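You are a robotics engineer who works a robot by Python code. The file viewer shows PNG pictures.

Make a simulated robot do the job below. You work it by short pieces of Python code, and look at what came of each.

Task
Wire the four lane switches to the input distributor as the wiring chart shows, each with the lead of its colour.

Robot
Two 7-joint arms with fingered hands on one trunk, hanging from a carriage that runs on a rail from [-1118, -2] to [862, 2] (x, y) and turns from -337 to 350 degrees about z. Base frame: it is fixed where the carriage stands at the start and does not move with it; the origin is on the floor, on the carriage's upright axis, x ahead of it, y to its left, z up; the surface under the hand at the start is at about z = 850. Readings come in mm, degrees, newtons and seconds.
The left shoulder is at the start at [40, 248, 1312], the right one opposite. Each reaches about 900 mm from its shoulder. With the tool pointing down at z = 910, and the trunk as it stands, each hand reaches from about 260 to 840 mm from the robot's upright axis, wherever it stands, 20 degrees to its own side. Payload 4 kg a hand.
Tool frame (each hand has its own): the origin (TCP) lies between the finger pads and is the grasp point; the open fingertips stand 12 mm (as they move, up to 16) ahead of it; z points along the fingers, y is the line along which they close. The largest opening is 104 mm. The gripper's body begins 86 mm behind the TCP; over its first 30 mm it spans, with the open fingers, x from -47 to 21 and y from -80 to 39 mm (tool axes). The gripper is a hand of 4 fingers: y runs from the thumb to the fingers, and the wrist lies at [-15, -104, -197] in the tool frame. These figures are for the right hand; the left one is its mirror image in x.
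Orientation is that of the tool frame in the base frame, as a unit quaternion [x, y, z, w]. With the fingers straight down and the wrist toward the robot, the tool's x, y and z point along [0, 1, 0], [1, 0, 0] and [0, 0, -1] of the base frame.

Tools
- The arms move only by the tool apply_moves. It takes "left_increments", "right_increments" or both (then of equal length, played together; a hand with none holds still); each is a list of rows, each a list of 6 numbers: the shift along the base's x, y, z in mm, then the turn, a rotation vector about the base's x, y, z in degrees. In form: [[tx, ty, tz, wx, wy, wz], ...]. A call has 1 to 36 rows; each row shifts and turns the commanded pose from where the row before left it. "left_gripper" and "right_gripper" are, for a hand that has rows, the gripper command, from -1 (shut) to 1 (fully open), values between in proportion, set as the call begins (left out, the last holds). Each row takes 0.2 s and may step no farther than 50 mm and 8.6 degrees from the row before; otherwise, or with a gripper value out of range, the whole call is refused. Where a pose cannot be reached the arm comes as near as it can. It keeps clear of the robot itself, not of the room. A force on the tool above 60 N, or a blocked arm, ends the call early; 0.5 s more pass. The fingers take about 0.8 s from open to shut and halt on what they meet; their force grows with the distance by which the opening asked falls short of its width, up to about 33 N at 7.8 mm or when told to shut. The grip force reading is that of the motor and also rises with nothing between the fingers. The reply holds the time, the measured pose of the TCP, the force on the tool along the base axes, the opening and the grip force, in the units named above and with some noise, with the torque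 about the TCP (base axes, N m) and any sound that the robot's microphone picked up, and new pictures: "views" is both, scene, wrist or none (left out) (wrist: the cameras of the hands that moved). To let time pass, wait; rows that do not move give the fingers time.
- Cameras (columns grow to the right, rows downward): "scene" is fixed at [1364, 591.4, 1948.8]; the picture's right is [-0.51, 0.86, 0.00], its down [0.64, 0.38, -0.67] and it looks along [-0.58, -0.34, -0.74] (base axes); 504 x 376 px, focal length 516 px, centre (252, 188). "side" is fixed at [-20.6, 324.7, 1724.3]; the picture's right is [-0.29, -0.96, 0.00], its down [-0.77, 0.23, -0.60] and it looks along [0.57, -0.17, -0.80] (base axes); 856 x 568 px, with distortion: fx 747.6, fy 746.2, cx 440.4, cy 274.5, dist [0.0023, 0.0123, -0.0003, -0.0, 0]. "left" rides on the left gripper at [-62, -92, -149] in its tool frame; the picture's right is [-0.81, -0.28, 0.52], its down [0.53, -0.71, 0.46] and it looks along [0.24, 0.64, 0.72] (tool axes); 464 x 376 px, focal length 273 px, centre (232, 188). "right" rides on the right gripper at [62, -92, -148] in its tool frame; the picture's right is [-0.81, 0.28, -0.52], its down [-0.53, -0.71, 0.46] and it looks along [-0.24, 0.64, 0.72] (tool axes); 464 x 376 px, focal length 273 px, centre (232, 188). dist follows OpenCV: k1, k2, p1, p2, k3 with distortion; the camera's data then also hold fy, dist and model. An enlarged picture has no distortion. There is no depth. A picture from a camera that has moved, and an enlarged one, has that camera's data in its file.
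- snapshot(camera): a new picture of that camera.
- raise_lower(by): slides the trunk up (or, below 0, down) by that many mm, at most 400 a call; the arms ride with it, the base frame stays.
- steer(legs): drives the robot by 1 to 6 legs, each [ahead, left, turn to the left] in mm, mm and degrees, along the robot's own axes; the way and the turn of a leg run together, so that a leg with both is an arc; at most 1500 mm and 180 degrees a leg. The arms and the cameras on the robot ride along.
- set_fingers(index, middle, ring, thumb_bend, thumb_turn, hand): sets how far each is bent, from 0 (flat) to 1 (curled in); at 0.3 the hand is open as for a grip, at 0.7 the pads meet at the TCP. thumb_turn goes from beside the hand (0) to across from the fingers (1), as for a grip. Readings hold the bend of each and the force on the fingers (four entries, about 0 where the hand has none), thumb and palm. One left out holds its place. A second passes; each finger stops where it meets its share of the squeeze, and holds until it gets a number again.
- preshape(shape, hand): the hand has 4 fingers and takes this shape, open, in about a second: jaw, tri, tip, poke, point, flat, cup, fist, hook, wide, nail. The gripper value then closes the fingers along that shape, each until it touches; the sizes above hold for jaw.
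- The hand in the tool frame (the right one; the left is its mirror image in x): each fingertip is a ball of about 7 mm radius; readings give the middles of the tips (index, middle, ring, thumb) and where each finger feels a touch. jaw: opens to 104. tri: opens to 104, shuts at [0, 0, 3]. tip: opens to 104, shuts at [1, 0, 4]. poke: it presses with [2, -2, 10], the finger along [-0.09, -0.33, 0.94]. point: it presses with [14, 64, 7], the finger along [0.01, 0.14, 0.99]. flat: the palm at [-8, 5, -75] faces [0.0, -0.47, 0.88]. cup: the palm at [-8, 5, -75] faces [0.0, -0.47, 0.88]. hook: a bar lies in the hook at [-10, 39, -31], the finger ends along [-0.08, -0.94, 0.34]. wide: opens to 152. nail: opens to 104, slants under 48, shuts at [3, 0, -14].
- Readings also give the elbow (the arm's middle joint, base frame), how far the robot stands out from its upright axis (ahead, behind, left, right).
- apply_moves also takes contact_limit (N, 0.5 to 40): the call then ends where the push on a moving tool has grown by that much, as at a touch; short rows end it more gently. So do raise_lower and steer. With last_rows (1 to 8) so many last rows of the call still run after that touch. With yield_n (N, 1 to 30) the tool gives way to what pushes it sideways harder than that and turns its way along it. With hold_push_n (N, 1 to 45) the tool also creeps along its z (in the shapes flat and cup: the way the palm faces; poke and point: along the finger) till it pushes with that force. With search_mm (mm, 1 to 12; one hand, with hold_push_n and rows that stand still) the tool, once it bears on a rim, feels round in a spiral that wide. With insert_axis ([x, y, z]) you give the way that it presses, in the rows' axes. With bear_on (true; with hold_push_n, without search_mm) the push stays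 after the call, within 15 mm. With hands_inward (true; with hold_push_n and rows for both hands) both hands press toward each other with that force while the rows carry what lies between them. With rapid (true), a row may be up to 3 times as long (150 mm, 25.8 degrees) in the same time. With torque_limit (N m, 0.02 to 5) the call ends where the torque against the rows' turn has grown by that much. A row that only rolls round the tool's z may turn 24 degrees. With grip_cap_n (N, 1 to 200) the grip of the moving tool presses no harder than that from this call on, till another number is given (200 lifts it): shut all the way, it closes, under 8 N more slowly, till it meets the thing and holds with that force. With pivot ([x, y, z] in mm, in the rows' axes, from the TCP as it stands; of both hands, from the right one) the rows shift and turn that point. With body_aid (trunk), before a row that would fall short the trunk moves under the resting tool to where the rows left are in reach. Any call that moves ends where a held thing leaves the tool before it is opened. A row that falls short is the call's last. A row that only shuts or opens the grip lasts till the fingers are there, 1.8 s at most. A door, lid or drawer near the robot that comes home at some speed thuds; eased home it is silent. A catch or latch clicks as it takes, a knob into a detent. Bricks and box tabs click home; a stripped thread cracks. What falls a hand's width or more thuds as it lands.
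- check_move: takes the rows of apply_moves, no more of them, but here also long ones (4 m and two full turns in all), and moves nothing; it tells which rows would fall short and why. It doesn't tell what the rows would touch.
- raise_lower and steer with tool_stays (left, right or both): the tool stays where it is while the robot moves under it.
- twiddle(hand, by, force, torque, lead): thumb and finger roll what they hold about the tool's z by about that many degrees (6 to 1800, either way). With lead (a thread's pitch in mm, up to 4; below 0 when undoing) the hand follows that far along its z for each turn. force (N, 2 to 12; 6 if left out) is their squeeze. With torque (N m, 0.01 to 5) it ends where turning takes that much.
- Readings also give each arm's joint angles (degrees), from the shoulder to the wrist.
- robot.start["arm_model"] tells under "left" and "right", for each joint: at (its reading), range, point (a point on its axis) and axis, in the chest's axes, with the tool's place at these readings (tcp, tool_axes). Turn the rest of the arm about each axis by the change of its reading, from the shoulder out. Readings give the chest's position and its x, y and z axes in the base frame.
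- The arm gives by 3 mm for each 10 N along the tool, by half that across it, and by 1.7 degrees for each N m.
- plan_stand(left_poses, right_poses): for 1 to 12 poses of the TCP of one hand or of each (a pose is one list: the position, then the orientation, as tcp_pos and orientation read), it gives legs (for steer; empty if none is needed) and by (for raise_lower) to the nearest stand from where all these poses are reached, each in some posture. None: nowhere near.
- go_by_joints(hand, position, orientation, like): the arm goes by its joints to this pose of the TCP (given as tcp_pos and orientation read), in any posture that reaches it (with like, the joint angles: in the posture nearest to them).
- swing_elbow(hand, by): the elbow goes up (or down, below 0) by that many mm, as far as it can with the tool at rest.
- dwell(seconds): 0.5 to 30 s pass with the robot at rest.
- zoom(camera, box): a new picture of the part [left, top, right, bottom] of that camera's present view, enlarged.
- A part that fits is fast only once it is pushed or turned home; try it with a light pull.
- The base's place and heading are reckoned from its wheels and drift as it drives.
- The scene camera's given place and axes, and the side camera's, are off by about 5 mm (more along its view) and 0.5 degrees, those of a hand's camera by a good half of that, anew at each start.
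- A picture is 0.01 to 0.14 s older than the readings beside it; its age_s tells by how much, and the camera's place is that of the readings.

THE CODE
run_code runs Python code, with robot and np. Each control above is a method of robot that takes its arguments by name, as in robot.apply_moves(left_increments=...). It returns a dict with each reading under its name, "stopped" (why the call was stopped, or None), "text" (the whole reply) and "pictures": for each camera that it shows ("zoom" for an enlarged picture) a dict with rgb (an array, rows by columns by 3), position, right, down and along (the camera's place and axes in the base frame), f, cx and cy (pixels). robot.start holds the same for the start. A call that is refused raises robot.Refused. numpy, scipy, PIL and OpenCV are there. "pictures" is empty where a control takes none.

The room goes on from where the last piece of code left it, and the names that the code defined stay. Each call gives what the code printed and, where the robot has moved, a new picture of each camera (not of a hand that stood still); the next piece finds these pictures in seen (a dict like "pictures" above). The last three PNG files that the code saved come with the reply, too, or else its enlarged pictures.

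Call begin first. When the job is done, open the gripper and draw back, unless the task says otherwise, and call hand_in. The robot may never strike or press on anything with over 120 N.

Request:
begin()

```text
The code runs in /workdir/runs/start0.
clock: 0.0
left_tcp_pos: [481.0, 283.9, 1142.5]
left_orientation: [0.707, 0.707, 0.0, 0.0]
left_force: [0.2, 0.2, -0.9]
left_torque: [0.0, -0.01, 0.0]
left_width: 103.7
left_grasp_force: 0.0
left_shape: jaw
left_bend: [0.3, 0.3, 0.3, 0.3, 0.97]
left_finger forces: [0.0, 0.0, 0.0, 0.0, 0.0, 0.0]
left_fingertips: [[-5.8, 57.9, 3.3], [10.7, 58.9, 3.8], [28.4, 60.0, 0.6], [0.3, -59.0, 1.2]]
left_joint angles: [23.9, 28.1, -1.5, 130.2, 29.2, -111.9, 20.3]
left_elbow: [183.0, 397.6, 1062.3]
right_tcp_pos: [510.9, -155.3, 1138.8]
right_orientation: [0.707, 0.707, 0.001, 0.0]
right_force: [0.5, -0.8, 0.0]
right_torque: [-0.02, 0.0, 0.05]
right_width: 103.6
right_grasp_force: 0.1
right_shape: jaw
right_bend: [0.3, 0.3, 0.3, 0.3, 0.97]
right_finger forces: [0.1, 0.0, 0.1, 0.0, 0.0, 0.0]
right_fingertips: [[6.5, 57.6, 2.9], [-10.9, 58.1, 3.7], [-28.4, 59.0, 0.9], [0.3, -59.6, 1.7]]
right_joint angles: [30.3, 6.8, -16.5, 123.6, 5.0, -115.2, 19.3]
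right_elbow: [228.7, -279.1, 1049.1]
trunk travel left (down, up): [-434.0, 329.0]
robot x, y, heading: [1.6, 0.7, -0.0]
stands out: [586.0, 94.0, 474.0, 339.0]
chest position: [-0.4, -0.3, 1312.6]
chest axes: [[1.0, 0.0, 0.0], [0.0, 1.0, 0.0], [0.0, 0.0, 1.0]]
at 0 s; pictures: scene, right, left, side
```

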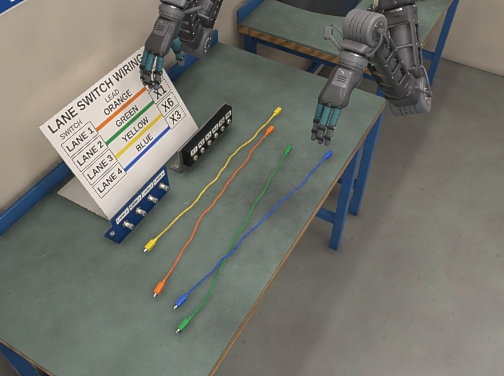

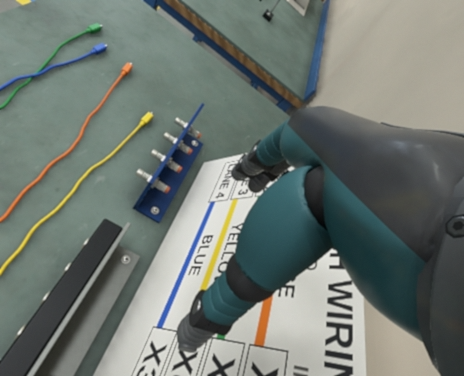

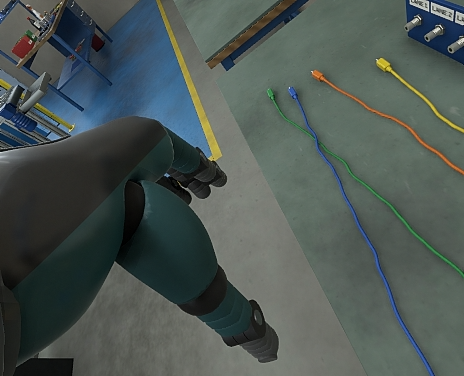

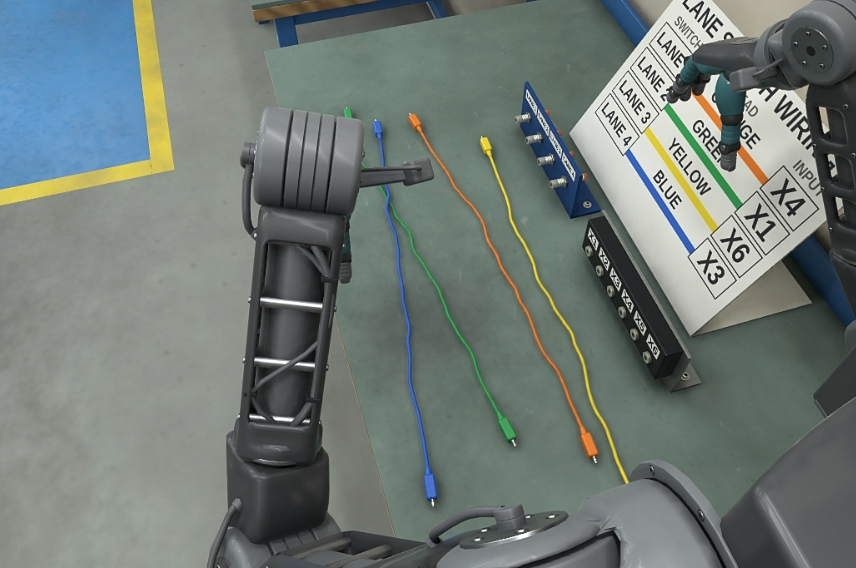

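```python
import json
from PIL import Image
print(robot.start.keys())
print(robot.start['text'] if 'text' in robot.start else '')
print(json.dumps(robot.start['arm_model'],default=lambda o: np.asarray(o).tolist()))
def save(p,name):
    Image.fromarray(p['rgb']).save(name)
z1=robot.zoom(camera='side',box=[480,60,640,230])
z2=robot.zoom(camera='side',box=[550,200,730,400])
z3=robot.zoom(camera='scene',box=[90,90,250,260])
for k,v in z1['pictures']['zoom'].items():
    print(k, v if k!='rgb' else v.shape)
for c,p in robot.start['pictures'].items():
    print(c,{k:v for k,v in p.items() if k!='rgb'})
```

```text
dict_keys(['stopped', 'text', 'clock', 'left_tcp_pos', 'left_orientation', 'left_force', 'left_torque', 'left_width', 'left_grasp_force', 'left_shape', 'left_bend', 'left_finger forces', 'left_fingertips', 'left_joint angles', 'left_elbow', 'right_tcp_pos', 'right_orientation', 'right_force', 'right_torque', 'right_width', 'right_grasp_force', 'right_shape', 'right_bend', 'right_finger forces', 'right_fingertips', 'right_joint angles', 'right_elbow', 'trunk travel left (down, up)', 'robot x, y, heading', 'stands out', 'chest position', 'chest axes', 'pictures', 'arm_model'])
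clock: 0.0
left_tcp_pos: [481.0, 283.9, 1142.5]
left_orientation: [0.707, 0.707, 0.0, 0.0]
left_force: [0.2, 0.2, -0.9]
left_torque: [0.0, -0.01, 0.0]
left_width: 103.7
left_grasp_force: 0.0
left_shape: jaw
left_bend: [0.3, 0.3, 0.3, 0.3, 0.97]
left_finger forces: [0.0, 0.0, 0.0, 0.0, 0.0, 0.0]
left_fingertips: [[-5.8, 57.9, 3.3], [10.7, 58.9, 3.8], [28.4, 60.0, 0.6], [0.3, -59.0, 1.2]]
left_joint angles: [23.9, 28.1, -1.5, 130.2, 29.2, -111.9, 20.3]
left_elbow: [183.0, 397.6, 1062.3]
right_tcp_pos: [510.9, -155.3, 1138.8]
right_orientation: [0.707, 0.707, 0.001, 0.0]
right_force: [0.5, -0.8, 0.0]
right_torque: [-0.02, 0.0, 0.05]
right_width: 103.6
right_grasp_force: 0.1
right_shape: jaw
right_bend: [0.3, 0.3, 0.3, 0.3, 0.97]
right_finger forces: [0.1, 0.0, 0.1, 0.0, 0.0, 0.0]
right_fingertips: [[6.5, 57.6, 2.9], [-10.9, 58.1, 3.7], [-28.4, 59.0, 0.9], [0.3, -59.6, 1.7]]
right_joint angles: [30.3, 6.8, -16.5, 123.6, 5.0, -115.2, 19.3]
right_elbow: [228.7, -279.1, 1049.1]
trunk travel left (down, up): [-434.0, 329.0]
robot x, y, heading: [1.6, 0.7, -0.0]
stands out: [586.0, 94.0, 474.0, 339.0]
chest position: [-0.4, -0.3, 1312.6]
chest axes: [[1.0, 0.0, 0.0], [0.0, 1.0, 0.0], [0.0, 0.0, 1.0]]
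{"left": {"at": [23.9, 28.07, -1.5, 130.21, 29.16, -111.88, 20.27], "range": [[-66.0, 170.0], [-23.0, 147.0], [-147.0, 147.0], [2.0, 144.0], [-164.0, 164.0], [-115.0, 115.0], [-172.0, 172.0]], "point": [[40.0, 176.5, 0.0], [40.0, 248.3, 0.0], [74.8, 294.1, -78.5], [184.3, 400.2, -249.6], [263.9, 374.7, -168.4], [376.5, 297.9, 28.0], [409.6, 297.9, -15.9]], "axis": [[0.0, -1.0, 0.0], [0.9143, 0.0, 0.4051], [-0.3575, -0.4706, 0.8067], [0.1667, -0.8821, -0.4407], [-0.471, 0.3214, -0.8215], [-0.2766, -0.9381, -0.2084], [-0.6018, 0.0, 0.7986]], "slides": [false, false, false, false, false, false, false], "tcp": [480.9, 282.9, -169.2], "tool_axes": [[-0.0001, 1.0, 0.0], [1.0, 0.0001, 0.0], [0.0, 0.0, -1.0]]}, "right": {"at": [30.33, 6.77, -16.47, 123.59, 5.03, -115.17, 19.34], "range": [[-66.0, 170.0], [-23.0, 147.0], [-147.0, 147.0], [2.0, 144.0], [-164.0, 164.0], [-115.0, 115.0], [-172.0, 172.0]], "point": [[40.0, -176.5, 0.0], [40.0, -248.3, 0.0], [88.8, -259.7, -83.4], [228.7, -277.9, -264.1], [303.8, -242.4, -182.3], [405.7, -170.7, 21.7], [438.8, -170.7, -22.2]], "axis": [[0.0, -1.0, 0.0], [-0.8632, 0.0, -0.5049], [0.5014, -0.1179, -0.8571], [0.1876, -0.9523, 0.2407], [0.4261, 0.2997, 0.8536], [0.2644, -0.9436, 0.1993], [0.6018, -0.0001, -0.7986]], "slides": [false, false, false, false, false, false, false], "tcp": [510.1, -155.7, -175.5], "tool_axes": [[0.0, 1.0, 0.0], [1.0, 0.0, 0.0], [0.0, 0.0, -1.0]]}}
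position [ -20.6  324.7 1724.3]
right [-0.2928 -0.9562  0.    ]
down [-0.7674  0.235  -0.5966]
along [ 0.5704 -0.1747 -0.8026]
f 2496.1
cx 28.6
cy 717.1
age_s 0.028
rgb (569, 856, 3)
scene {'position': array([1364. ,  591.4, 1948.8]), 'right': array([-0.5086,  0.861 ,  0.    ]), 'down': array([ 0.6389,  0.3774, -0.6703]), 'along': array([-0.5771, -0.3409, -0.7421]), 'f': 516.5, 'cx': 252.0, 'cy': 188.0, 'age_s': 0.016}
right {'position': array([ 416.5,  -93. , 1284.4]), 'right': array([ 0.2745, -0.8112,  0.5164]), 'down': array([-0.714 , -0.5317, -0.4556]), 'along': array([ 0.6441, -0.2436, -0.7252]), 'f': 273.2, 'cx': 232.0, 'cy': 188.0, 'age_s': 0.029}
left {'position': array([ 387. ,  221.5, 1292. ]), 'right': array([-0.2753, -0.8108, -0.5166]), 'down': array([-0.7141,  0.5321, -0.4548]), 'along': array([ 0.6436,  0.2437, -0.7255]), 'f': 273.2, 'cx': 232.0, 'cy': 188.0, 'age_s': 0.024}
side {'position': array([ -20.6,  324.7, 1724.3]), 'right': array([-0.2928, -0.9562,  0.    ]), 'down': array([-0.7674,  0.235 , -0.5966]), 'along': array([ 0.5704, -0.1747, -0.8026]), 'f': 747.6, 'cx': 440.4, 'cy': 274.5, 'fy': 746.2, 'dist': array([ 0.0023,  0.0123, -0.0003, -0.    ,  0.    ]), 'model': 'radial', 'age_s': 0.028}
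at 0 s; pictures: 002_zoom.png, 003_zoom.png, 004_zoom.png
```

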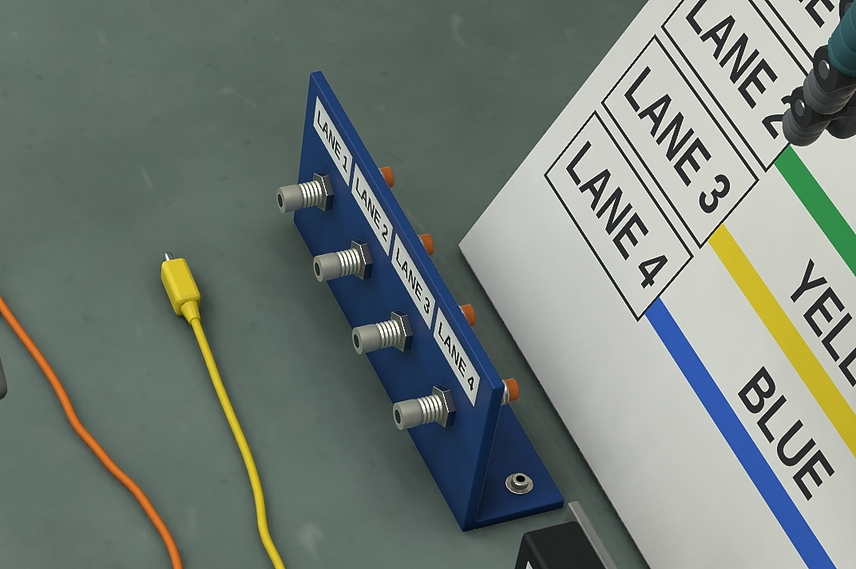

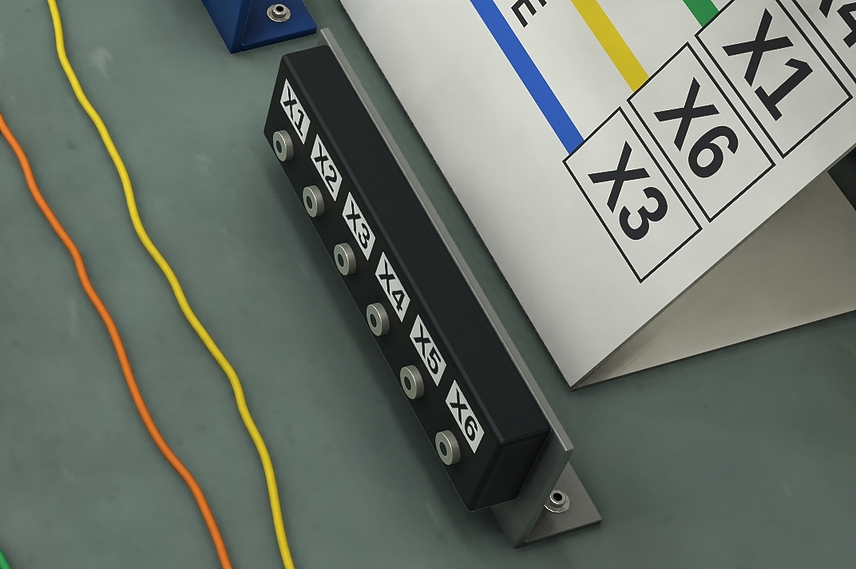

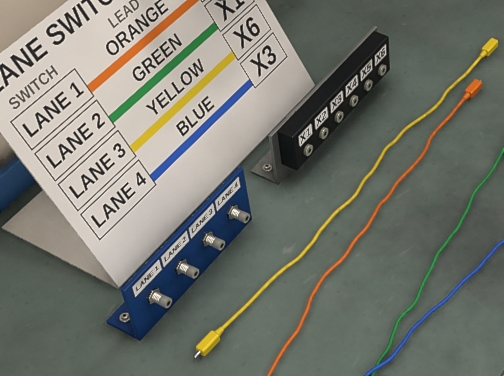

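```python
z4=robot.zoom(camera='side',box=[570,0,856,320])
z5=robot.zoom(camera='side',box=[410,400,620,520])
z6=robot.zoom(camera='side',box=[335,90,505,180])
```

```text
at 0 s; pictures: 005_zoom.png, 006_zoom.png, 007_zoom.png
```

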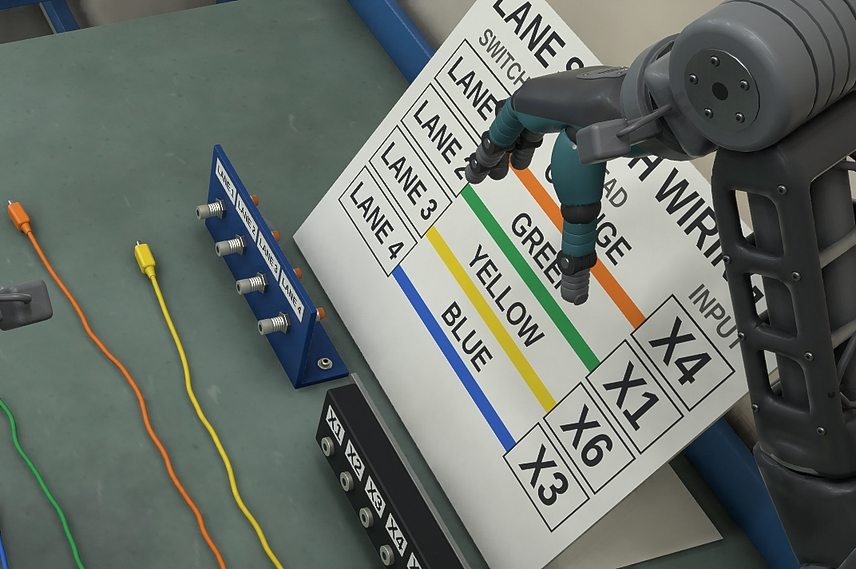

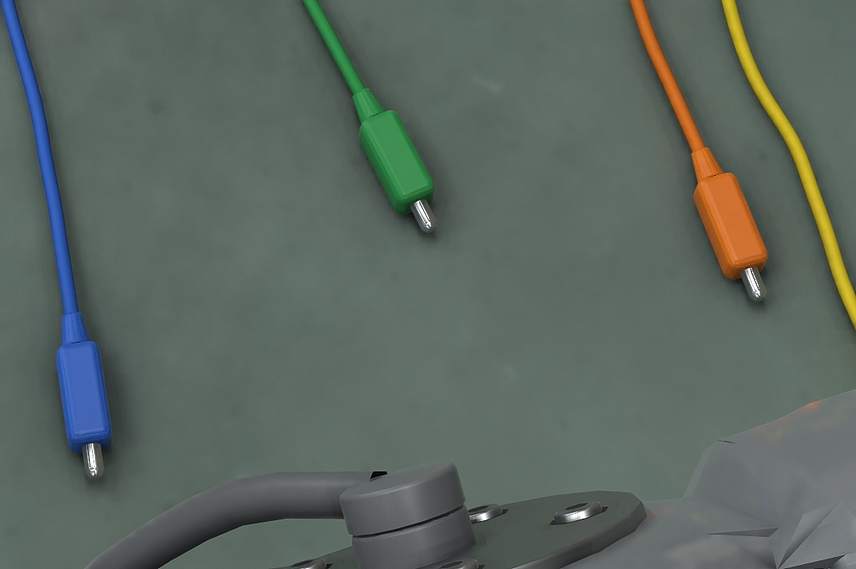

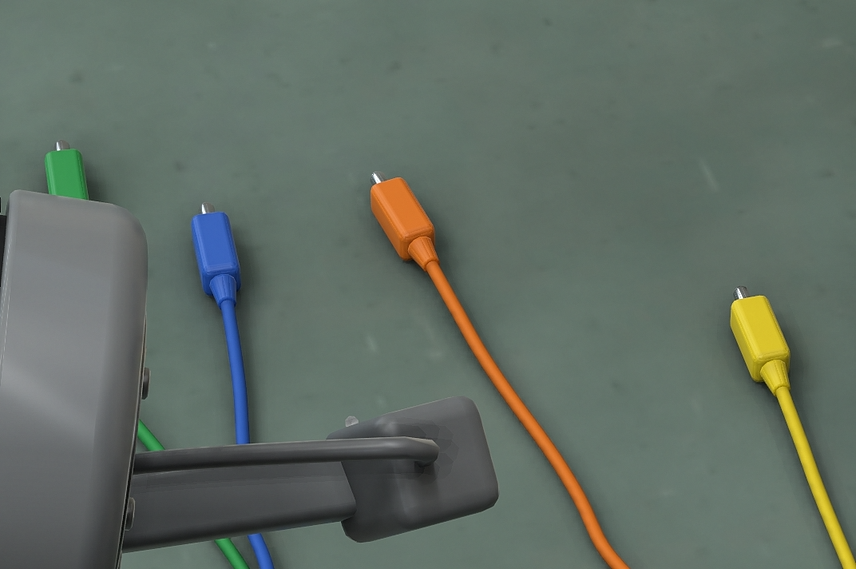

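```python
import cv2
from scipy.spatial.transform import Rotation as Rot
np.set_printoptions(precision=1,suppress=True,linewidth=150)
def ray(p,u,v):
    fy=p.get('fy',p['f'])
    x=(u-p['cx'])/p['f']; y=(v-p['cy'])/fy
    if 'dist' in p:
        K=np.array([[p['f'],0,p['cx']],[0,fy,p['cy']],[0,0,1]])
        x,y=cv2.undistortPoints(np.array([[[u,v]]],float),K,np.array(p['dist'])).ravel()
    d=np.array(p['along'])+x*np.array(p['right'])+y*np.array(p['down'])
    return np.array(p['position'],float),d/np.linalg.norm(d)
def onz(p,u,v,z):
    o,d=ray(p,u,v); return o+d*(z-o[2])/d[2]
def proj(p,X):
    d=np.array(X,float)-p['position']
    z=d@p['along']
    return np.array([p['cx']+p['f']*(d@p['right'])/z,p['cy']+p.get('fy',p['f'])*(d@p['down'])/z])
def tri(*obs):
    A=np.zeros((3,3));b=np.zeros(3);rs=[]
    for p,u,v in obs:
        o,d=ray(p,u,v);M=np.eye(3)-np.outer(d,d);A+=M;b+=M@o;rs.append((o,M))
    X=np.linalg.solve(A,b)
    return X,np.array([np.linalg.norm(M@(X-o)) for o,M in rs])
Z=lambda r:r['pictures']['zoom']
s1=robot.zoom(camera='scene',box=[100,165,184,249])
s2=robot.zoom(camera='scene',box=[165,95,249,179])
s3=robot.zoom(camera='scene',box=[120,230,220,340])
```

```text
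at 0 s; pictures: 008_zoom.png, 009_zoom.png, 010_zoom.png
```

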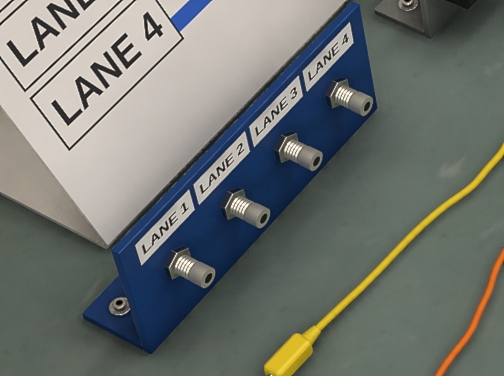

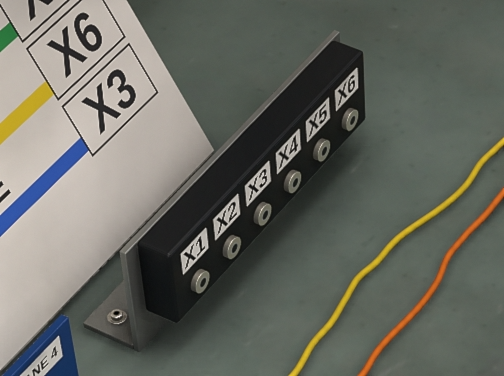

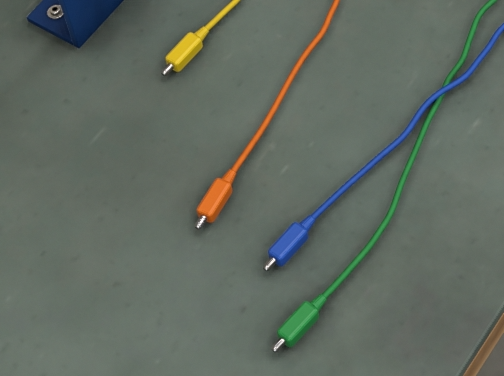

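```python
L_side=[(281,200),(317,269),(357,341),(397,417)]
L_sc=[(209,280),(264,219),(317,161),(368,106)]
for a,b in zip(L_side,L_sc):
    print('lane',*tri((Z(z1),*a),(Z(s1),*b)))
X_side=[(280,146),(311,201),(342,260),(375,320),(409,384),(444,449)]
X_sc=[(202,282),(233,248),(264,215),(294,182),(323,151),(352,120)]
for a,b in zip(X_side,X_sc):
    print('X',*tri((Z(z2),*a),(Z(s2),*b)))
print('far pins')
for n,a,b in [('y',(741,289),(166,72)),('o',(376,174),(200,225)),('b',(206,205),(267,267)),('g',(61,143),(277,349))]:
    print(n,*tri((Z(z6),*a),(Z(s3),*b)))
for n,a,b in [('y',(775,375),(203,33)),('o',(423,252),(230,177)),('b',(224,288),(308,222))]:
    print(n,'boot',*tri((Z(z6),*a),(Z(s3),*b)))
print('bracket corners')
print(tri((Z(z1),317,71),(Z(s1),114,247)))
print(tri((Z(z1),497,388),(Z(s1),355,1)))
print(tri((Z(z1),466,530),(Z(s1),377,112)))
for n,a,b in [('b',(95,479),(73,313)),('g',(430,232),(362,90)),('o',(758,301),(701,148))]:
    print(n,onz(Z(z5),*a,857),onz(Z(z5),*b,857))
sc=robot.start['pictures']['scene']
print('y',onz(sc,281,107,857),onz(sc,273,117,857))
s4=robot.zoom(camera='scene',box=[255,95,345,170])
sd=robot.start['pictures']['side']
print('chart', tri((sd,570,133),(sc,110,219)), onz(sd,693,335,850),onz(sd,811,303,850))
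```

```text
lane [826.7 -69.8 907.3] [8.5 8.5]
lane [776.2 -69.6 908. ] [9.2 9.2]
lane [725.7 -70.  908.5] [9.3 9.3]
lane [675.5 -69.8 908.9] [9.7 9.7]
X [541.  -71.2 909.8] [10. 10.]
X [505.2 -71.7 910. ] [10. 10.]
X [469.  -71.6 909.8] [10.2 10.2]
X [432.9 -71.6 910.6] [10.4 10.4]
X [396.8 -71.8 910.2] [10.6 10.6]
X [360.9 -71.3 911.2] [10.6 10.6]
far pins
y [847.8 -21.1 866.3] [8.3 8.3]
o [937.1  79.4 866.1] [7.9 7.9]
b [939.2 138.3 865.5] [7.8 7.8]
g [984.3 178.7 864.8] [7. 7.]
y boot [805.8 -18.6 867.1] [8.7 8.7]
o boot [895.6  74.4 866. ] [8.3 8.3]
b boot [897.  142.6 866.6] [7.8 7.8]
bracket corners
(array([859.9, -97.4, 954. ]), array([9.7, 9.7]))
(array([641.5, -97.3, 953.8]), array([10.8, 10.8]))
(array([642.6, -96.1, 857.9]), array([8.6, 8.6]))
b [271.7 243.8 857. ] [321.4 235.7 857. ]
g [314.4 125.2 857. ] [364.7 129.  857. ]
o [265.2  39.3 857. ] [315.7  35.8 857. ]
y [154.2 -11.5 857. ] [212.3  -9.6 857. ]
chart (array([ 813.5, -165.4,  865.6]), array([9.4, 9.4])) [ 399.9 -167.   850. ] [ 399.  -352.3  850. ]
at 0 s; pictures: 011_zoom.png
```

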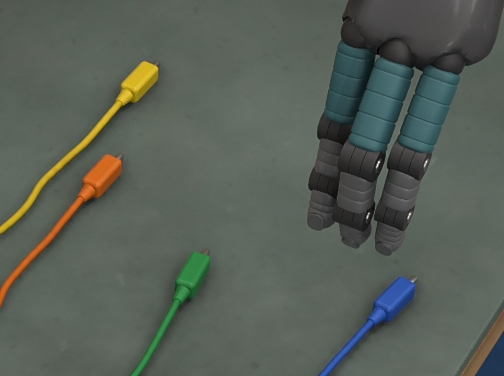

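```python
last=robot.start
def Rof(r,h='left'): return Rot.from_quat(r[h+'_orientation'])
def Pof(r,h='left'): return np.array(r[h+'_tcp_pos'],float)
R0=Rot.from_matrix(np.array([[0,1,0],[1,0,0],[0,0,-1]],float).T)
def Ryaw(a,pitch=0,roll=0):
    # yaw about base z; pitch about tool x, roll about tool y
    return Rot.from_euler('z',a,degrees=True)*R0*Rot.from_euler('xy',[pitch,roll],degrees=True)
def rows_to(p0,r0,p1,r1,step=35,ang=7,n=None):
    d=np.array(p1,float)-p0; w=(r1*r0.inv()).as_rotvec(degrees=True)
    if n is None: n=max(1,int(np.ceil(max(np.linalg.norm(d)/step,np.linalg.norm(w)/ang))))
    return [list(d/n)+list(w/n)]*n
def brief(r,h='left'):
    e=(Rof(r,h)*R0.inv()).as_euler('xyz',degrees=True)
    print(f"t={r['clock']} {h} p={Pof(r,h)} rpy={e} F={np.array(r[h+'_force'])} T={r[h+'_torque']} w={r[h+'_width']} gf={r[h+'_grasp_force']} stop={r['stopped']}")
    extra=[l for l in r['text'].split('\n') if l and not l.startswith(('left_','right_','clock','trunk travel','robot x','stands out','chest ','at '))]
    if extra: print('   >>',' | '.join(extra))
def do(fn,h='left',q=False,**kw):
    global last
    r=fn(**kw); last=r
    if not q or r['stopped']: brief(r,h)
    return r
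def mv(rows,h='left',g=None,q=False,**kw):
    a={h+'_increments':[[float(x) for x in r] for r in rows]}
    if g is not None: a[h+'_gripper']=float(g)
    return do(robot.apply_moves,h,q,**a,**kw)
def goto(p,R=None,h='left',step=35,ang=7,g=None,q=False,**kw):
    if R is None: R=Rof(last,h)
    rows=rows_to(Pof(last,h),Rof(last,h),p,R,step,ang)
    while len(rows)>36:
        r=mv(rows[:36],h,g,q,**kw); rows=rows[36:]
        if r['stopped']: return r
    return mv(rows,h,g,q,**kw)
def chk(poses,h='left'):
    p0,r0=Pof(last,h),Rof(last,h);rows=[]
    for p,R in poses:
        rows+=rows_to(p0,r0,p,R,n=2);p0,r0=np.array(p,float),R
    r=robot.check_move(**{h+'_increments':[[float(x) for x in r] for r in rows]})
    print(r['text'])
chk([([520,-230,1330],Ryaw(0,-50))],'right')
print(Ryaw(0,-50).as_matrix())
for sh in ['tri','tip','nail','jaw']:
    r=do(robot.preshape,shape=sh,hand='left')
    for g in [-0.4,-0.75]:
        r=mv([[0]*6]*4,g=g,q=True)
        print(sh,g,r['left_width'],r['left_fingertips'],r['left_bend'],Pof(r))
```

```text
every row is in reach
right fingertips at the last pose, as now bent (base frame): [[559.0, -224.0, 1371.0], [560.0, -241.0, 1371.0], [557.0, -258.0, 1373.0], [483.0, -230.0, 1282.0]]
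[[ 0.   0.6  0.8]
 [ 1.   0.   0. ]
 [ 0.   0.8 -0.6]]
t=0.9 left p=[ 481.   283.8 1142.6] rpy=[0. 0. 0.] F=[-0.6 -1.  -0.5] T=[-0.01, -0.02, -0.03] w=102.2 gf=0.2 stop=None
tri -0.4 30.2 [[-8.1, 22.7, 4.2], [8.6, 22.9, 4.5], [25.4, -7.1, -54.9], [-0.2, -24.2, 3.0]] [0.58, 0.58, 0.95, 0.58, 1.0] [ 481.   283.9 1142.5]
tri -0.75 13.3 [[-8.2, 13.0, 4.1], [8.6, 13.1, 3.6], [25.4, -7.1, -54.9], [-0.1, -13.7, 3.7]] [0.65, 0.66, 0.95, 0.65, 1.0] [ 481.   283.9 1142.5]
t=5.5 left p=[ 481.   283.9 1142.6] rpy=[0. 0. 0.] F=[1.  0.9 0.8] T=[-0.01, 0.03, 0.0] w=98.3 gf=0.0 stop=None
tip -0.4 27.8 [[0.2, 21.5, 3.7], [8.9, -4.0, -46.9], [25.4, -7.1, -54.9], [0.3, -23.8, 3.2]] [0.57, 0.93, 0.95, 0.59, 1.0] [ 481.   283.9 1142.5]
tip -0.75 14.9 [[-0.8, 13.6, 4.0], [8.9, -4.0, -46.9], [25.1, -7.1, -55.5], [-0.7, -14.2, 2.4]] [0.65, 0.93, 0.95, 0.64, 1.0] [ 481.   283.9 1142.6]
t=10.3 left p=[ 481.   283.9 1142.5] rpy=[0. 0. 0.] F=[-0.9 -0.2 -0.2] T=[-0.03, 0.02, 0.01] w=97.0 gf=0.1 stop=None
nail -0.4 31.7 [[-2.3, 22.9, -14.3], [8.9, -4.0, -46.9], [24.6, -6.5, -54.6], [-2.0, -23.2, -14.6]] [0.7, 0.93, 0.95, 0.5, 1.0] [ 481.   283.9 1142.5]
nail -0.75 13.2 [[-2.5, 14.4, -13.9], [8.9, -4.0, -46.9], [24.6, -6.5, -54.6], [-1.8, -14.2, -14.7]] [0.73, 0.93, 0.95, 0.5, 1.0] [ 481.   283.9 1142.5]
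t=15.5 left p=[ 481.   283.9 1142.5] rpy=[0. 0. 0.] F=[-1.2  0.5 -0.1] T=[0.02, 0.03, 0.0] w=92.4 gf=0.1 stop=None
jaw -0.4 33.4 [[-5.9, 22.7, 4.1], [10.3, 23.2, 4.2], [28.4, 23.9, 1.5], [0.2, -22.7, 2.4]] [0.58, 0.58, 0.57, 0.57, 1.0] [ 481.   283.9 1142.6]
jaw -0.75 11.2 [[-5.7, 13.6, 3.4], [10.6, 12.9, 4.5], [27.6, 13.8, 1.1], [0.5, -14.0, 3.3]] [0.66, 0.65, 0.65, 0.66, 1.0] [ 481.   283.9 1142.5]
at 20 s; pictures: scene, left, side
```

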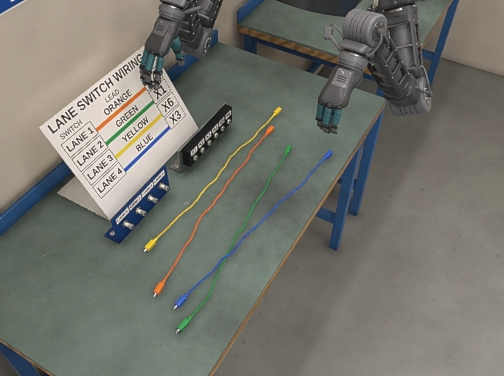

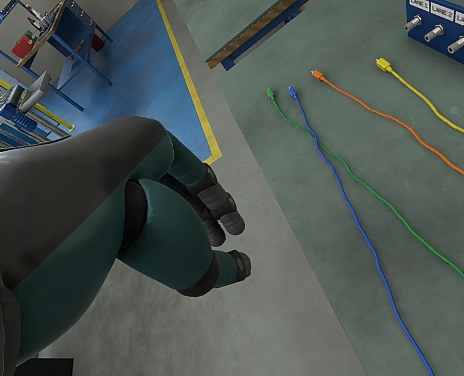

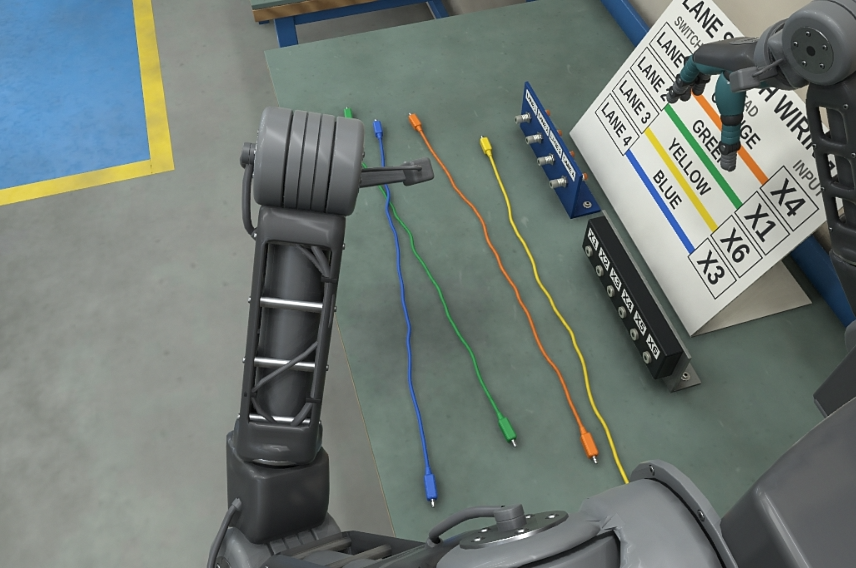

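```python
goto([520,-230,1330],Ryaw(0,-50),'right')
do(robot.preshape,shape='tri',hand='left')
mv([[0]*6]*3,g=-0.4)
chk([([450,60,1000],Ryaw(0)),([361,-50,905],Ryaw(0)),([541,-50,905],Ryaw(0)),([676,-50,905],Ryaw(0))])
r=goto([450,70,1000],Ryaw(0))
views=[]
def wshot(box=None,h='left'):
    r=robot.zoom(camera=h,box=box) if box is not None else robot.snapshot(camera=h)
    p=r['pictures']['zoom' if box is not None else h]
    p=dict(p);p['tcp']=Pof(last,h);p['R']=Rof(last,h)
    return p
v0=wshot()
print({k:v for k,v in v0.items() if k!='rgb'})
print(robot.snapshot(camera='left').keys())
```

```text
t=22.2 right p=[ 515.2 -196.2 1252.4] rpy=[  0.7 -29.7   0.2] F=[ 0.1 -0.4 -0.1] T=[0.0, -0.03, -0.01] w=103.5 gf=0.0 stop=stopped in row 7 (right hand): the arm was blocked (forearm on something outside); the commanded pose is now the measured one
   >> right joints allow a turn about the tool's z of: [60.0, -240.0] | the right forearm leant on something, up to 66 N | hardest press of base, trunk or arm so far: 66 N | stops so far: 1 | stopped in row 7 (right hand): the arm was blocked (forearm on something outside); the commanded pose is now the measured one
t=23.1 left p=[ 480.8  283.1 1141.8] rpy=[0.  0.  0.1] F=[ 0.3 -0.7 -1.3] T=[-0.01, 0.02, -0.01] w=98.2 gf=0.1 stop=None
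   >> hardest press of base, trunk or arm so far: 66 N | stops so far: 1
t=25.1 left p=[ 480.8  283.1 1141.8] rpy=[0.  0.  0.1] F=[-0.2 -0.6  0.7] T=[0.03, -0.02, -0.02] w=31.3 gf=0.1 stop=None
   >> left joints allow a turn about the tool's z of: [220.0, -120.0] | hardest press of base, trunk or arm so far: 66 N | stops so far: 1
every row is in reach
left fingertips at the last pose, as now bent (base frame): [[699.0, -57.0, 902.0], [698.0, -40.0, 902.0], [669.0, -24.0, 962.0], [652.0, -49.0, 903.0]]
t=27.2 left p=[ 449.4   69.9 1001.4] rpy=[0.1 0.1 0.1] F=[0.4 0.2 0.5] T=[0.0, 0.0, -0.02] w=32.4 gf=0.0 stop=None
   >> left joints allow a turn about the tool's z of: [240.0, -40.0] | hardest press of base, trunk or arm so far: 66 N | stops so far: 1
{'position': array([ 357.3,    8.1, 1148.6]), 'right': array([-0.3, -0.8, -0.5]), 'down': array([-0.7,  0.5, -0.5]), 'along': array([ 0.6,  0.2, -0.7]), 'f': 273.2, 'cx': 232.0, 'cy': 188.0, 'age_s': 0.041, 'tcp': array([ 449.4,   69.9, 1001.4]), 'R': Rotation.from_matrix(array([[-0.,  1., -0.],
                            [ 1.,  0.,  0.],
                            [ 0., -0., -1.]]))}
dict_keys(['stopped', 'text', 'taken', 'pictures'])
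at 27 s; hardest press of base, trunk or arm so far: 66 N; pictures: scene, right, left, side
```

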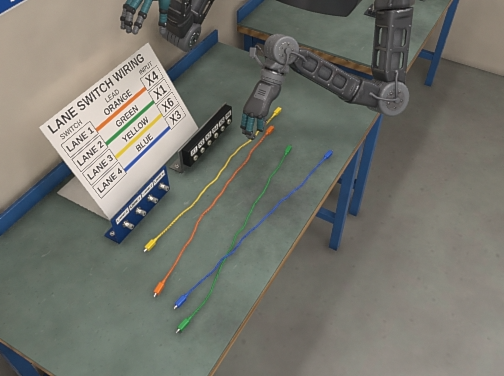

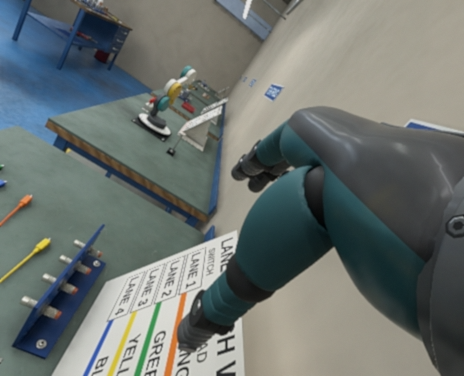

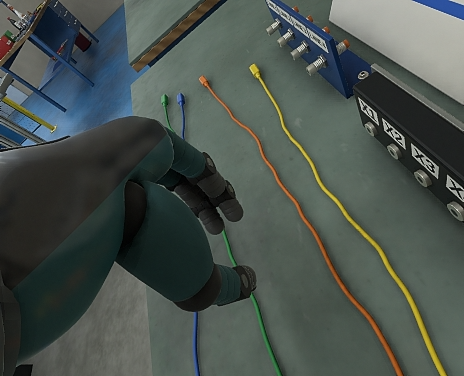

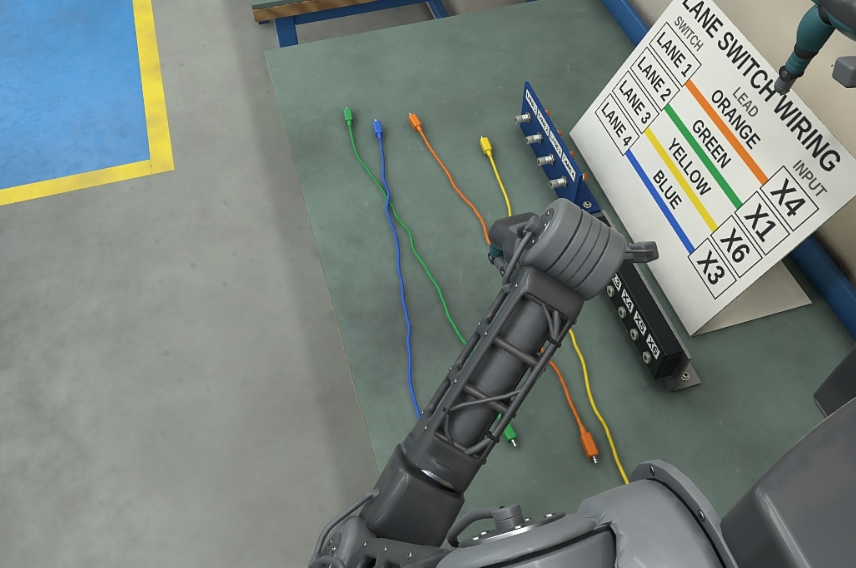

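```python
print(last['text'])
sd=seen['side'];sc=seen['scene']
a=robot.zoom(camera='scene',box=[100,0,260,120])
print('blue rail / wall line', onz(sd,640,45,850),onz(sd,850,325,850))
print('chart top corners',tri((sd,856,185),(sc,149,43)))
```

```text
clock: 27.2
left_tcp_pos: [449.4, 69.9, 1001.4]
left_orientation: [0.707, 0.708, 0.0, -0.001]
left_force: [0.4, 0.2, 0.5]
left_torque: [0.0, 0.0, -0.02]
left_width: 32.4
left_grasp_force: 0.0
left_shape: tri
left_bend: [0.58, 0.58, 0.95, 0.58, 1.0]
left_finger forces: [0.0, 0.1, 0.0, 0.0, 0.1, 0.1]
left_fingertips: [[-7.6, 21.9, 3.8], [8.7, 21.7, 3.8], [25.5, -6.7, -56.2], [0.3, -23.8, 3.4]]
left_joint angles: [19.0, 18.5, -41.4, 125.6, 1.2, -100.1, 44.8]
left_elbow: [165.1, 331.8, 1024.0]
right_tcp_pos: [513.9, -195.2, 1254.2]
right_orientation: [0.681, 0.686, 0.186, 0.177]
right_force: [0.4, 0.5, 0.1]
right_torque: [0.04, 0.01, 0.01]
right_width: 103.5
right_grasp_force: 0.1
right_shape: jaw
right_bend: [0.3, 0.3, 0.3, 0.3, 0.97]
right_finger forces: [0.0, 0.0, 0.1, 0.0, 0.0, 0.0]
right_fingertips: [[6.5, 57.6, 2.9], [-10.9, 58.1, 3.7], [-28.4, 59.0, 0.9], [0.3, -59.6, 1.7]]
right_joint angles: [30.0, 15.4, -11.7, 139.2, 5.7, -99.9, 19.9]
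right_elbow: [223.9, -326.4, 1055.8]
left joints allow a turn about the tool's z of: [240.0, -40.0]
trunk travel left (down, up): [-435.0, 328.0]
robot x, y, heading: [1.7, 0.8, 0.1]
stands out: [576.0, 94.0, 406.0, 393.0]
chest position: [-0.7, -0.1, 1313.2]
chest axes: [[1.0, 0.0019, 0.0], [-0.0019, 1.0, 0.0001], [0.0, -0.0001, 1.0]]
hardest press of base, trunk or arm so far: 66 N
stops so far: 1
blue rail / wall line [1007.2 -383.9  850. ] [ 351.1 -382.4  850. ]
chart top corners (array([ 400.8, -305. , 1121.9]), array([18.1, 18.1]))
at 27 s; hardest press of base, trunk or arm so far: 66 N; pictures: 034_zoom.png
```

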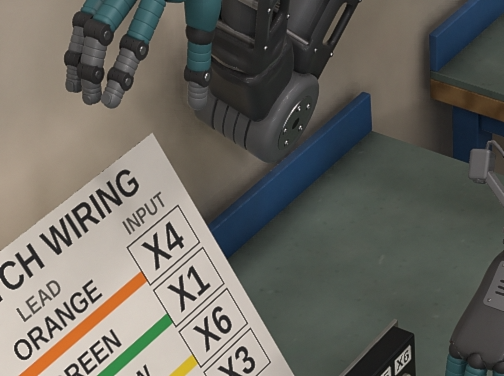

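```python
AM=robot.start['arm_model']
def fk(h,q):
    m=AM[h];R=np.eye(3);t=np.zeros(3);pts=[]
    for i in range(7):
        p=np.array(m['point'][i]);a=np.array(m['axis'][i]);a=a/np.linalg.norm(a)
        pts.append(R@p+t)
        Ri=Rot.from_rotvec(a*np.radians(q[i]-m['at'][i])).as_matrix()
        t=R@(p-Ri@p)+t;R=R@Ri
    return R@np.array(m['tcp'])+t,R@np.array(m['tool_axes']).T,np.array(pts)
def fkb(h,q,r=None):
    r=r or last
    C=np.array(r['chest axes']).T;c=np.array(r['chest position'])
    p,R,pts=fk(h,q);return C@p+c,Rot.from_matrix(C@R),pts@C.T+c
print(fkb('right',last['right_joint angles']))
for i in range(2):
    r=mv([[0,8,-15,0,4,0]],'right')
    print(r['right_elbow'],r['stands out'],r['right_joint angles'])
    if r['stopped'] or r['stands out'][3]>394: break
for q in ([55,0,0,125,0,-60,20],[60,2,0,120,0,-30,0],[60,2,0,120,0,0,0]):
    p,R,pts=fkb('right',q);print(q,p,R.as_matrix()[:,2],'\n',pts[[3,5]])
```

```text
(array([ 513.9, -195.2, 1253.7]), Rotation.from_matrix(array([[-0. ,  0.9,  0.5],
                            [ 1. ,  0. ,  0. ],
                            [ 0. ,  0.5, -0.9]])), array([[  39.6, -176.5, 1313.2],
       [  39.8, -248.3, 1313.2],
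       [  86.7, -274. , 1231.9],
       [ 223.3, -328.1, 1055.9],
       [ 276.5, -291.8, 1153.1],
       [ 325.8, -213.1, 1373.3],
       [ 376.3, -212.4, 1351.5]]))
t=27.8 right p=[ 515.1 -186.5 1238. ] rpy=[  0.7 -25.7   0.1] F=[-0.7  0.   0.2] T=[0.01, 0.0, -0.01] w=103.5 gf=0.1 stop=None
   >> right joints allow a turn about the tool's z of: [60.0, -240.0] | hardest press of base, trunk or arm so far: 66 N | stops so far: 1
[229.5, -322.5, 1056.6] [579.0, 94.0, 406.0, 388.0] [30.4, 14.5, -13.1, 137.6, 5.5, -102.4, 20.5]
t=28.3 right p=[ 514.3 -178.9 1223.8] rpy=[  0.8 -21.7   0.1] F=[-0.2 -0.2 -0.3] T=[-0.03, 0.0, -0.01] w=103.5 gf=0.0 stop=None
   >> right joints allow a turn about the tool's z of: [50.0, -240.0] | hardest press of base, trunk or arm so far: 66 N | stops so far: 1
[230.2, -315.8, 1055.5] [581.0, 94.0, 407.0, 381.0] [31.0, 13.5, -14.5, 135.7, 5.6, -105.2, 21.0]
[55, 0, 0, 125, 0, -60, 20] [ 558.7 -221.  1589.6] [ 1.   0.2 -0.1] 
 [[ 323.2 -247.5 1152.2]
 [ 354.  -247.5 1503.7]]
[60, 2, 0, 120, 0, -30, 0] [ 508.  -239.7 1702. ] [ 0.9 -0.   0.4] 
 [[ 336.  -258.9 1177.6]
 [ 366.8 -253.6 1529.1]]
[60, 2, 0, 120, 0, 0, 0] [ 402.6 -235.9 1749.1] [ 0.6 -0.   0.8] 
 [[ 336.  -258.9 1177.6]
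 [ 366.8 -253.6 1529.1]]
at 28 s; hardest press of base, trunk or arm so far: 66 N; pictures: scene, right, side
```

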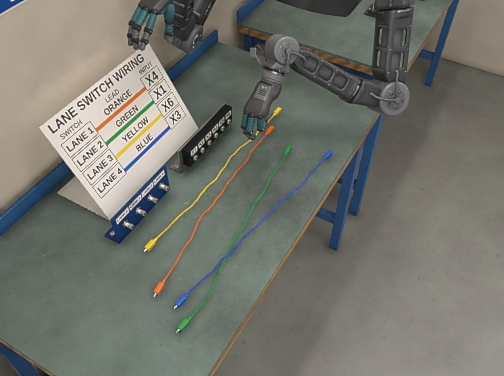

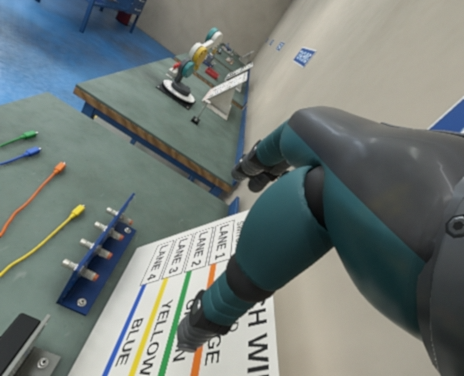

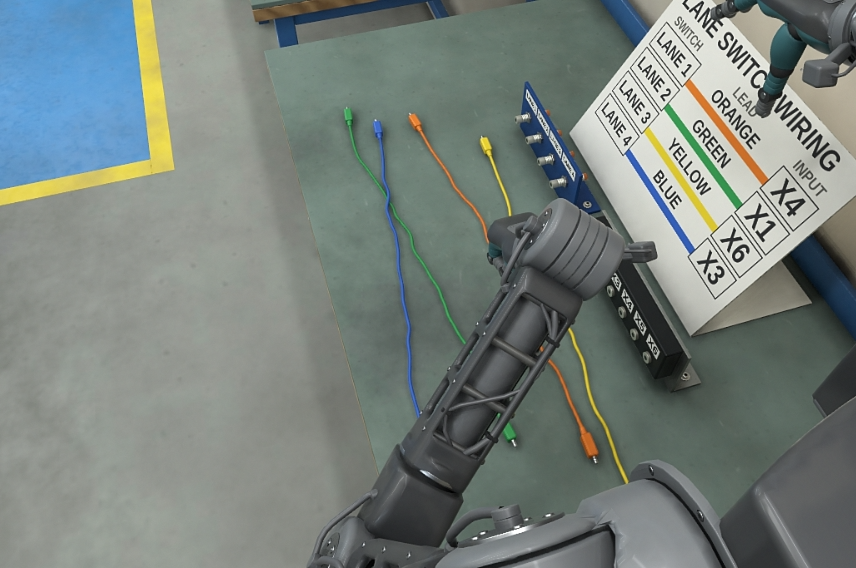

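```python
class Stop(Exception): pass
def do(fn,h='left',q=False,ok=False,**kw):
    global last
    r=fn(**kw); last=r
    if not q or r['stopped']: brief(r,h)
    if r['stopped'] and not ok and 'contact_limit' not in kw and 'search_mm' not in kw: raise Stop(r['stopped'])
    return r
def brief(r,h='left'):
    e=(Rof(r,h)*R0.inv()).as_euler('xyz',degrees=True)
    print(f"t={r['clock']} {h} p={Pof(r,h)} rpy={e} F={np.array(r[h+'_force'])} T={r[h+'_torque']} w={r[h+'_width']} gf={r[h+'_grasp_force']} stop={r['stopped']}")
    extra=[l for l in r['text'].split('\n') if l and not l.startswith(('left_','right_','clock','trunk travel','robot x','stands out','chest ','at ','left joints allow','right joints allow','hardest press of base, trunk or arm so far: 66','stops so far'))]
    if extra: print('   >>',' | '.join(extra))
r=do(robot.raise_lower,by=130,contact_limit=15)
print(r['right_elbow'],r['stands out'])
assert not r['stopped']
r=do(robot.steer,legs=[[0,0,15]])
print(r['right_elbow'],r['stands out'],r['robot x, y, heading'])
qp=[60,-2,-6,118,0,-65,20]
p,R,pts=fkb('right',qp);print(p,pts)
for s in np.linspace(0,1,6):
    q=np.array(last['right_joint angles'])*(1-s)+s*np.array(qp)
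    a,_,pts=fkb('right',q);print(a,pts[3],pts[5])
```

```text
t=36.9 left p=[ 449.5   70.4 1130.7] rpy=[0.  0.  0.1] F=[-0.2  0.  -0.3] T=[0.01, 0.03, -0.01] w=32.4 gf=0.0 stop=None
[231.4, -315.9, 1183.9] [581.0, 94.0, 408.0, 382.0]
t=38.3 left p=[ 416.1  184.6 1130.6] rpy=[ 0.  0. 15.] F=[-0.5  0.5  0. ] T=[-0.01, -0.05, 0.02] w=32.4 gf=0.0 stop=None
[304.4, -244.7, 1186.7] [581.0, 94.0, 408.0, 382.0] [-1.5, -1.3, 15.0]
[ 609.     1.6 1712.5] [[  85.1 -159.9 1440.9]
 [ 103.8 -229.2 1440.9]
 [ 184.2 -204.  1392.3]
 [ 385.9 -138.4 1305.3]
 [ 415.8 -118.9 1416.3]
 [ 418.1  -99.5 1654.5]
 [ 465.2  -80.9 1675.9]]
[ 544.1  -41.1 1352.6] [ 304.8 -245.9 1185. ] [ 384.5 -101.8 1497. ]
[ 577.   -23.6 1417.7] [ 326.4 -223.2 1203. ] [ 397.5 -101.1 1526.3]
[ 600.3  -10.7 1488.4] [ 345.7 -200.9 1224.4] [ 407.5 -100.7 1557.1]
[ 613.6   -2.5 1562.4] [ 362.3 -179.2 1248.9] [ 414.3 -100.4 1588.9]
[ 616.4    1.5 1637.8] [ 375.8 -158.3 1276. ] [ 417.8 -100.1 1621.5]
[ 609.     1.6 1712.5] [ 385.9 -138.4 1305.3] [ 418.1  -99.5 1654.5]
at 38 s; hardest press of base, trunk or arm so far: 66 N; pictures: scene, right, left, side
```

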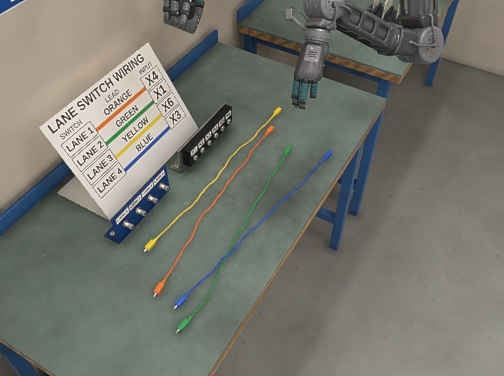

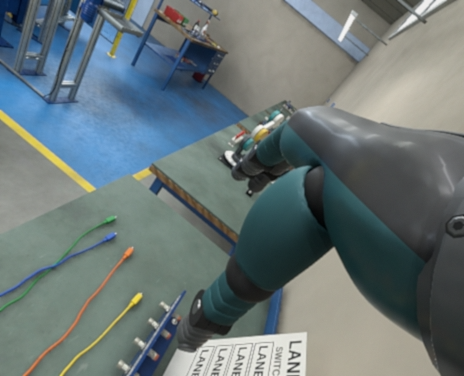

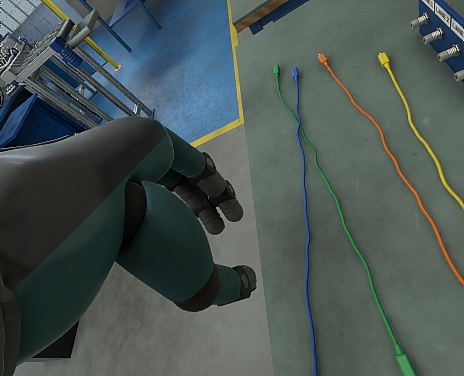

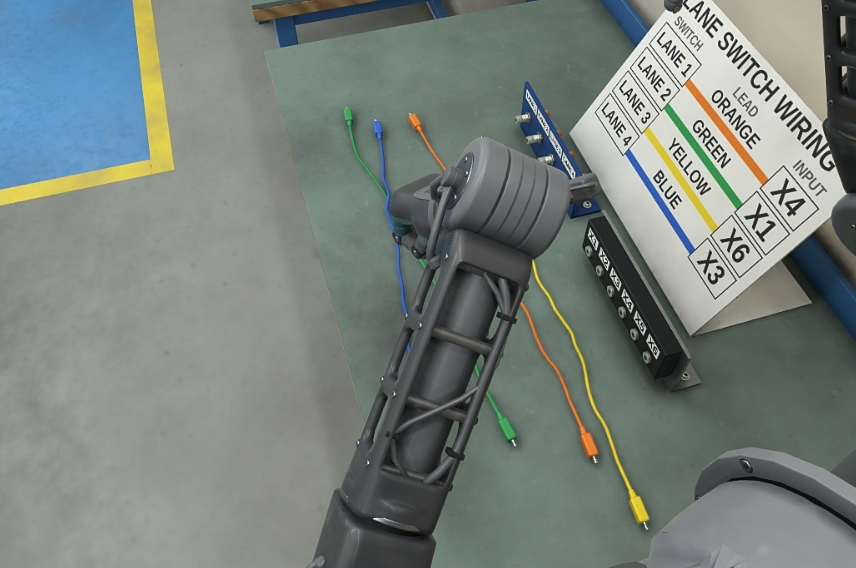

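```python
r=do(robot.go_by_joints,'right',hand='right',position=[float(x) for x in p],orientation=[float(x) for x in R.as_quat()],like=qp)
print(r['right_elbow'],r['stands out'],r['right_joint angles'],r['chest position'],r['left_joint angles'])
from scipy.optimize import least_squares
def ik(pos,R,base,q0=None,zc=1443):
    # base=(x,heading)
    C=Rot.from_euler('z',base[1],degrees=True);c=np.array([base[0],0,zc])
    pl=C.inv().apply(np.array(pos)-c);Rl=C.inv()*R
    rg=np.array(AM['left']['range']);mid=rg.mean(1);hr=(rg[:,1]-rg[:,0])/2
    q0=np.array(last['left_joint angles']) if q0 is None else q0
    def f(q):
        p,Rm,_=fk('left',q)
        return np.r_[p-pl,(Rot.from_matrix(Rm)*Rl.inv()).as_rotvec(degrees=True)*3,0.3*((q-mid)/hr)**3]
    s=least_squares(f,np.clip(q0,rg[:,0]+1,rg[:,1]-1),bounds=(rg[:,0],rg[:,1]))
    return s.x,np.linalg.norm(s.fun[:6]),C.apply(fk('left',s.x)[2][3])+c
for base in [(300,0),(350,15),(400,20),(450,30)]:
    print('base',base)
    for pos,y in [((830,-15,861),90),((920,80,861),80),((970,180,861),100),((826,-50,905),0),((676,-50,905),0)]:
        print('  ',pos,y,*ik(pos,Ryaw(y),base))
for base in [(-100,0),(0,0),(-150,0)]:
    print('base',base)
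    for pos,y in [((175,-10,861),-90),((285,40,861),-90),((290,240,861),-100),((361,-50,905),0),((541,-50,905),0)]:
        print('  ',pos,y,*ik(pos,Ryaw(y),base))
```

```text
t=40.7 right p=[ 581.8   57.1 1584.8] rpy=[ 11.1 -60.1  12. ] F=[0.2 0.7 0.3] T=[-0.02, 0.01, -0.02] w=103.5 gf=0.1 stop=stopped (right hand): the arm was blocked; the commanded pose is now the measured one
   >> the right forearm leant on something, up to 26 N | stopped (right hand): the arm was blocked; the commanded pose is now the measured one
Traceback (most recent call last):
  File "code10", line 2, in <module>
    r=do(robot.go_by_joints,'right',hand='right',position=[float(x) for x in p],orientation=[float(x) for x in R.as_quat()],like=qp)
  File "code9", line 7, in do
    if r['stopped'] and not ok and 'contact_limit' not in kw and 'search_mm' not in kw: raise Stop(r['stopped'])
                                                                                        ^^^^^^^^^^^^^^^^^^^^^^^^
Stop: stopped (right hand): the arm was blocked; the commanded pose is now the measured one
at 41 s; hardest press of base, trunk or arm so far: 66 N; pictures: scene, right, side
```

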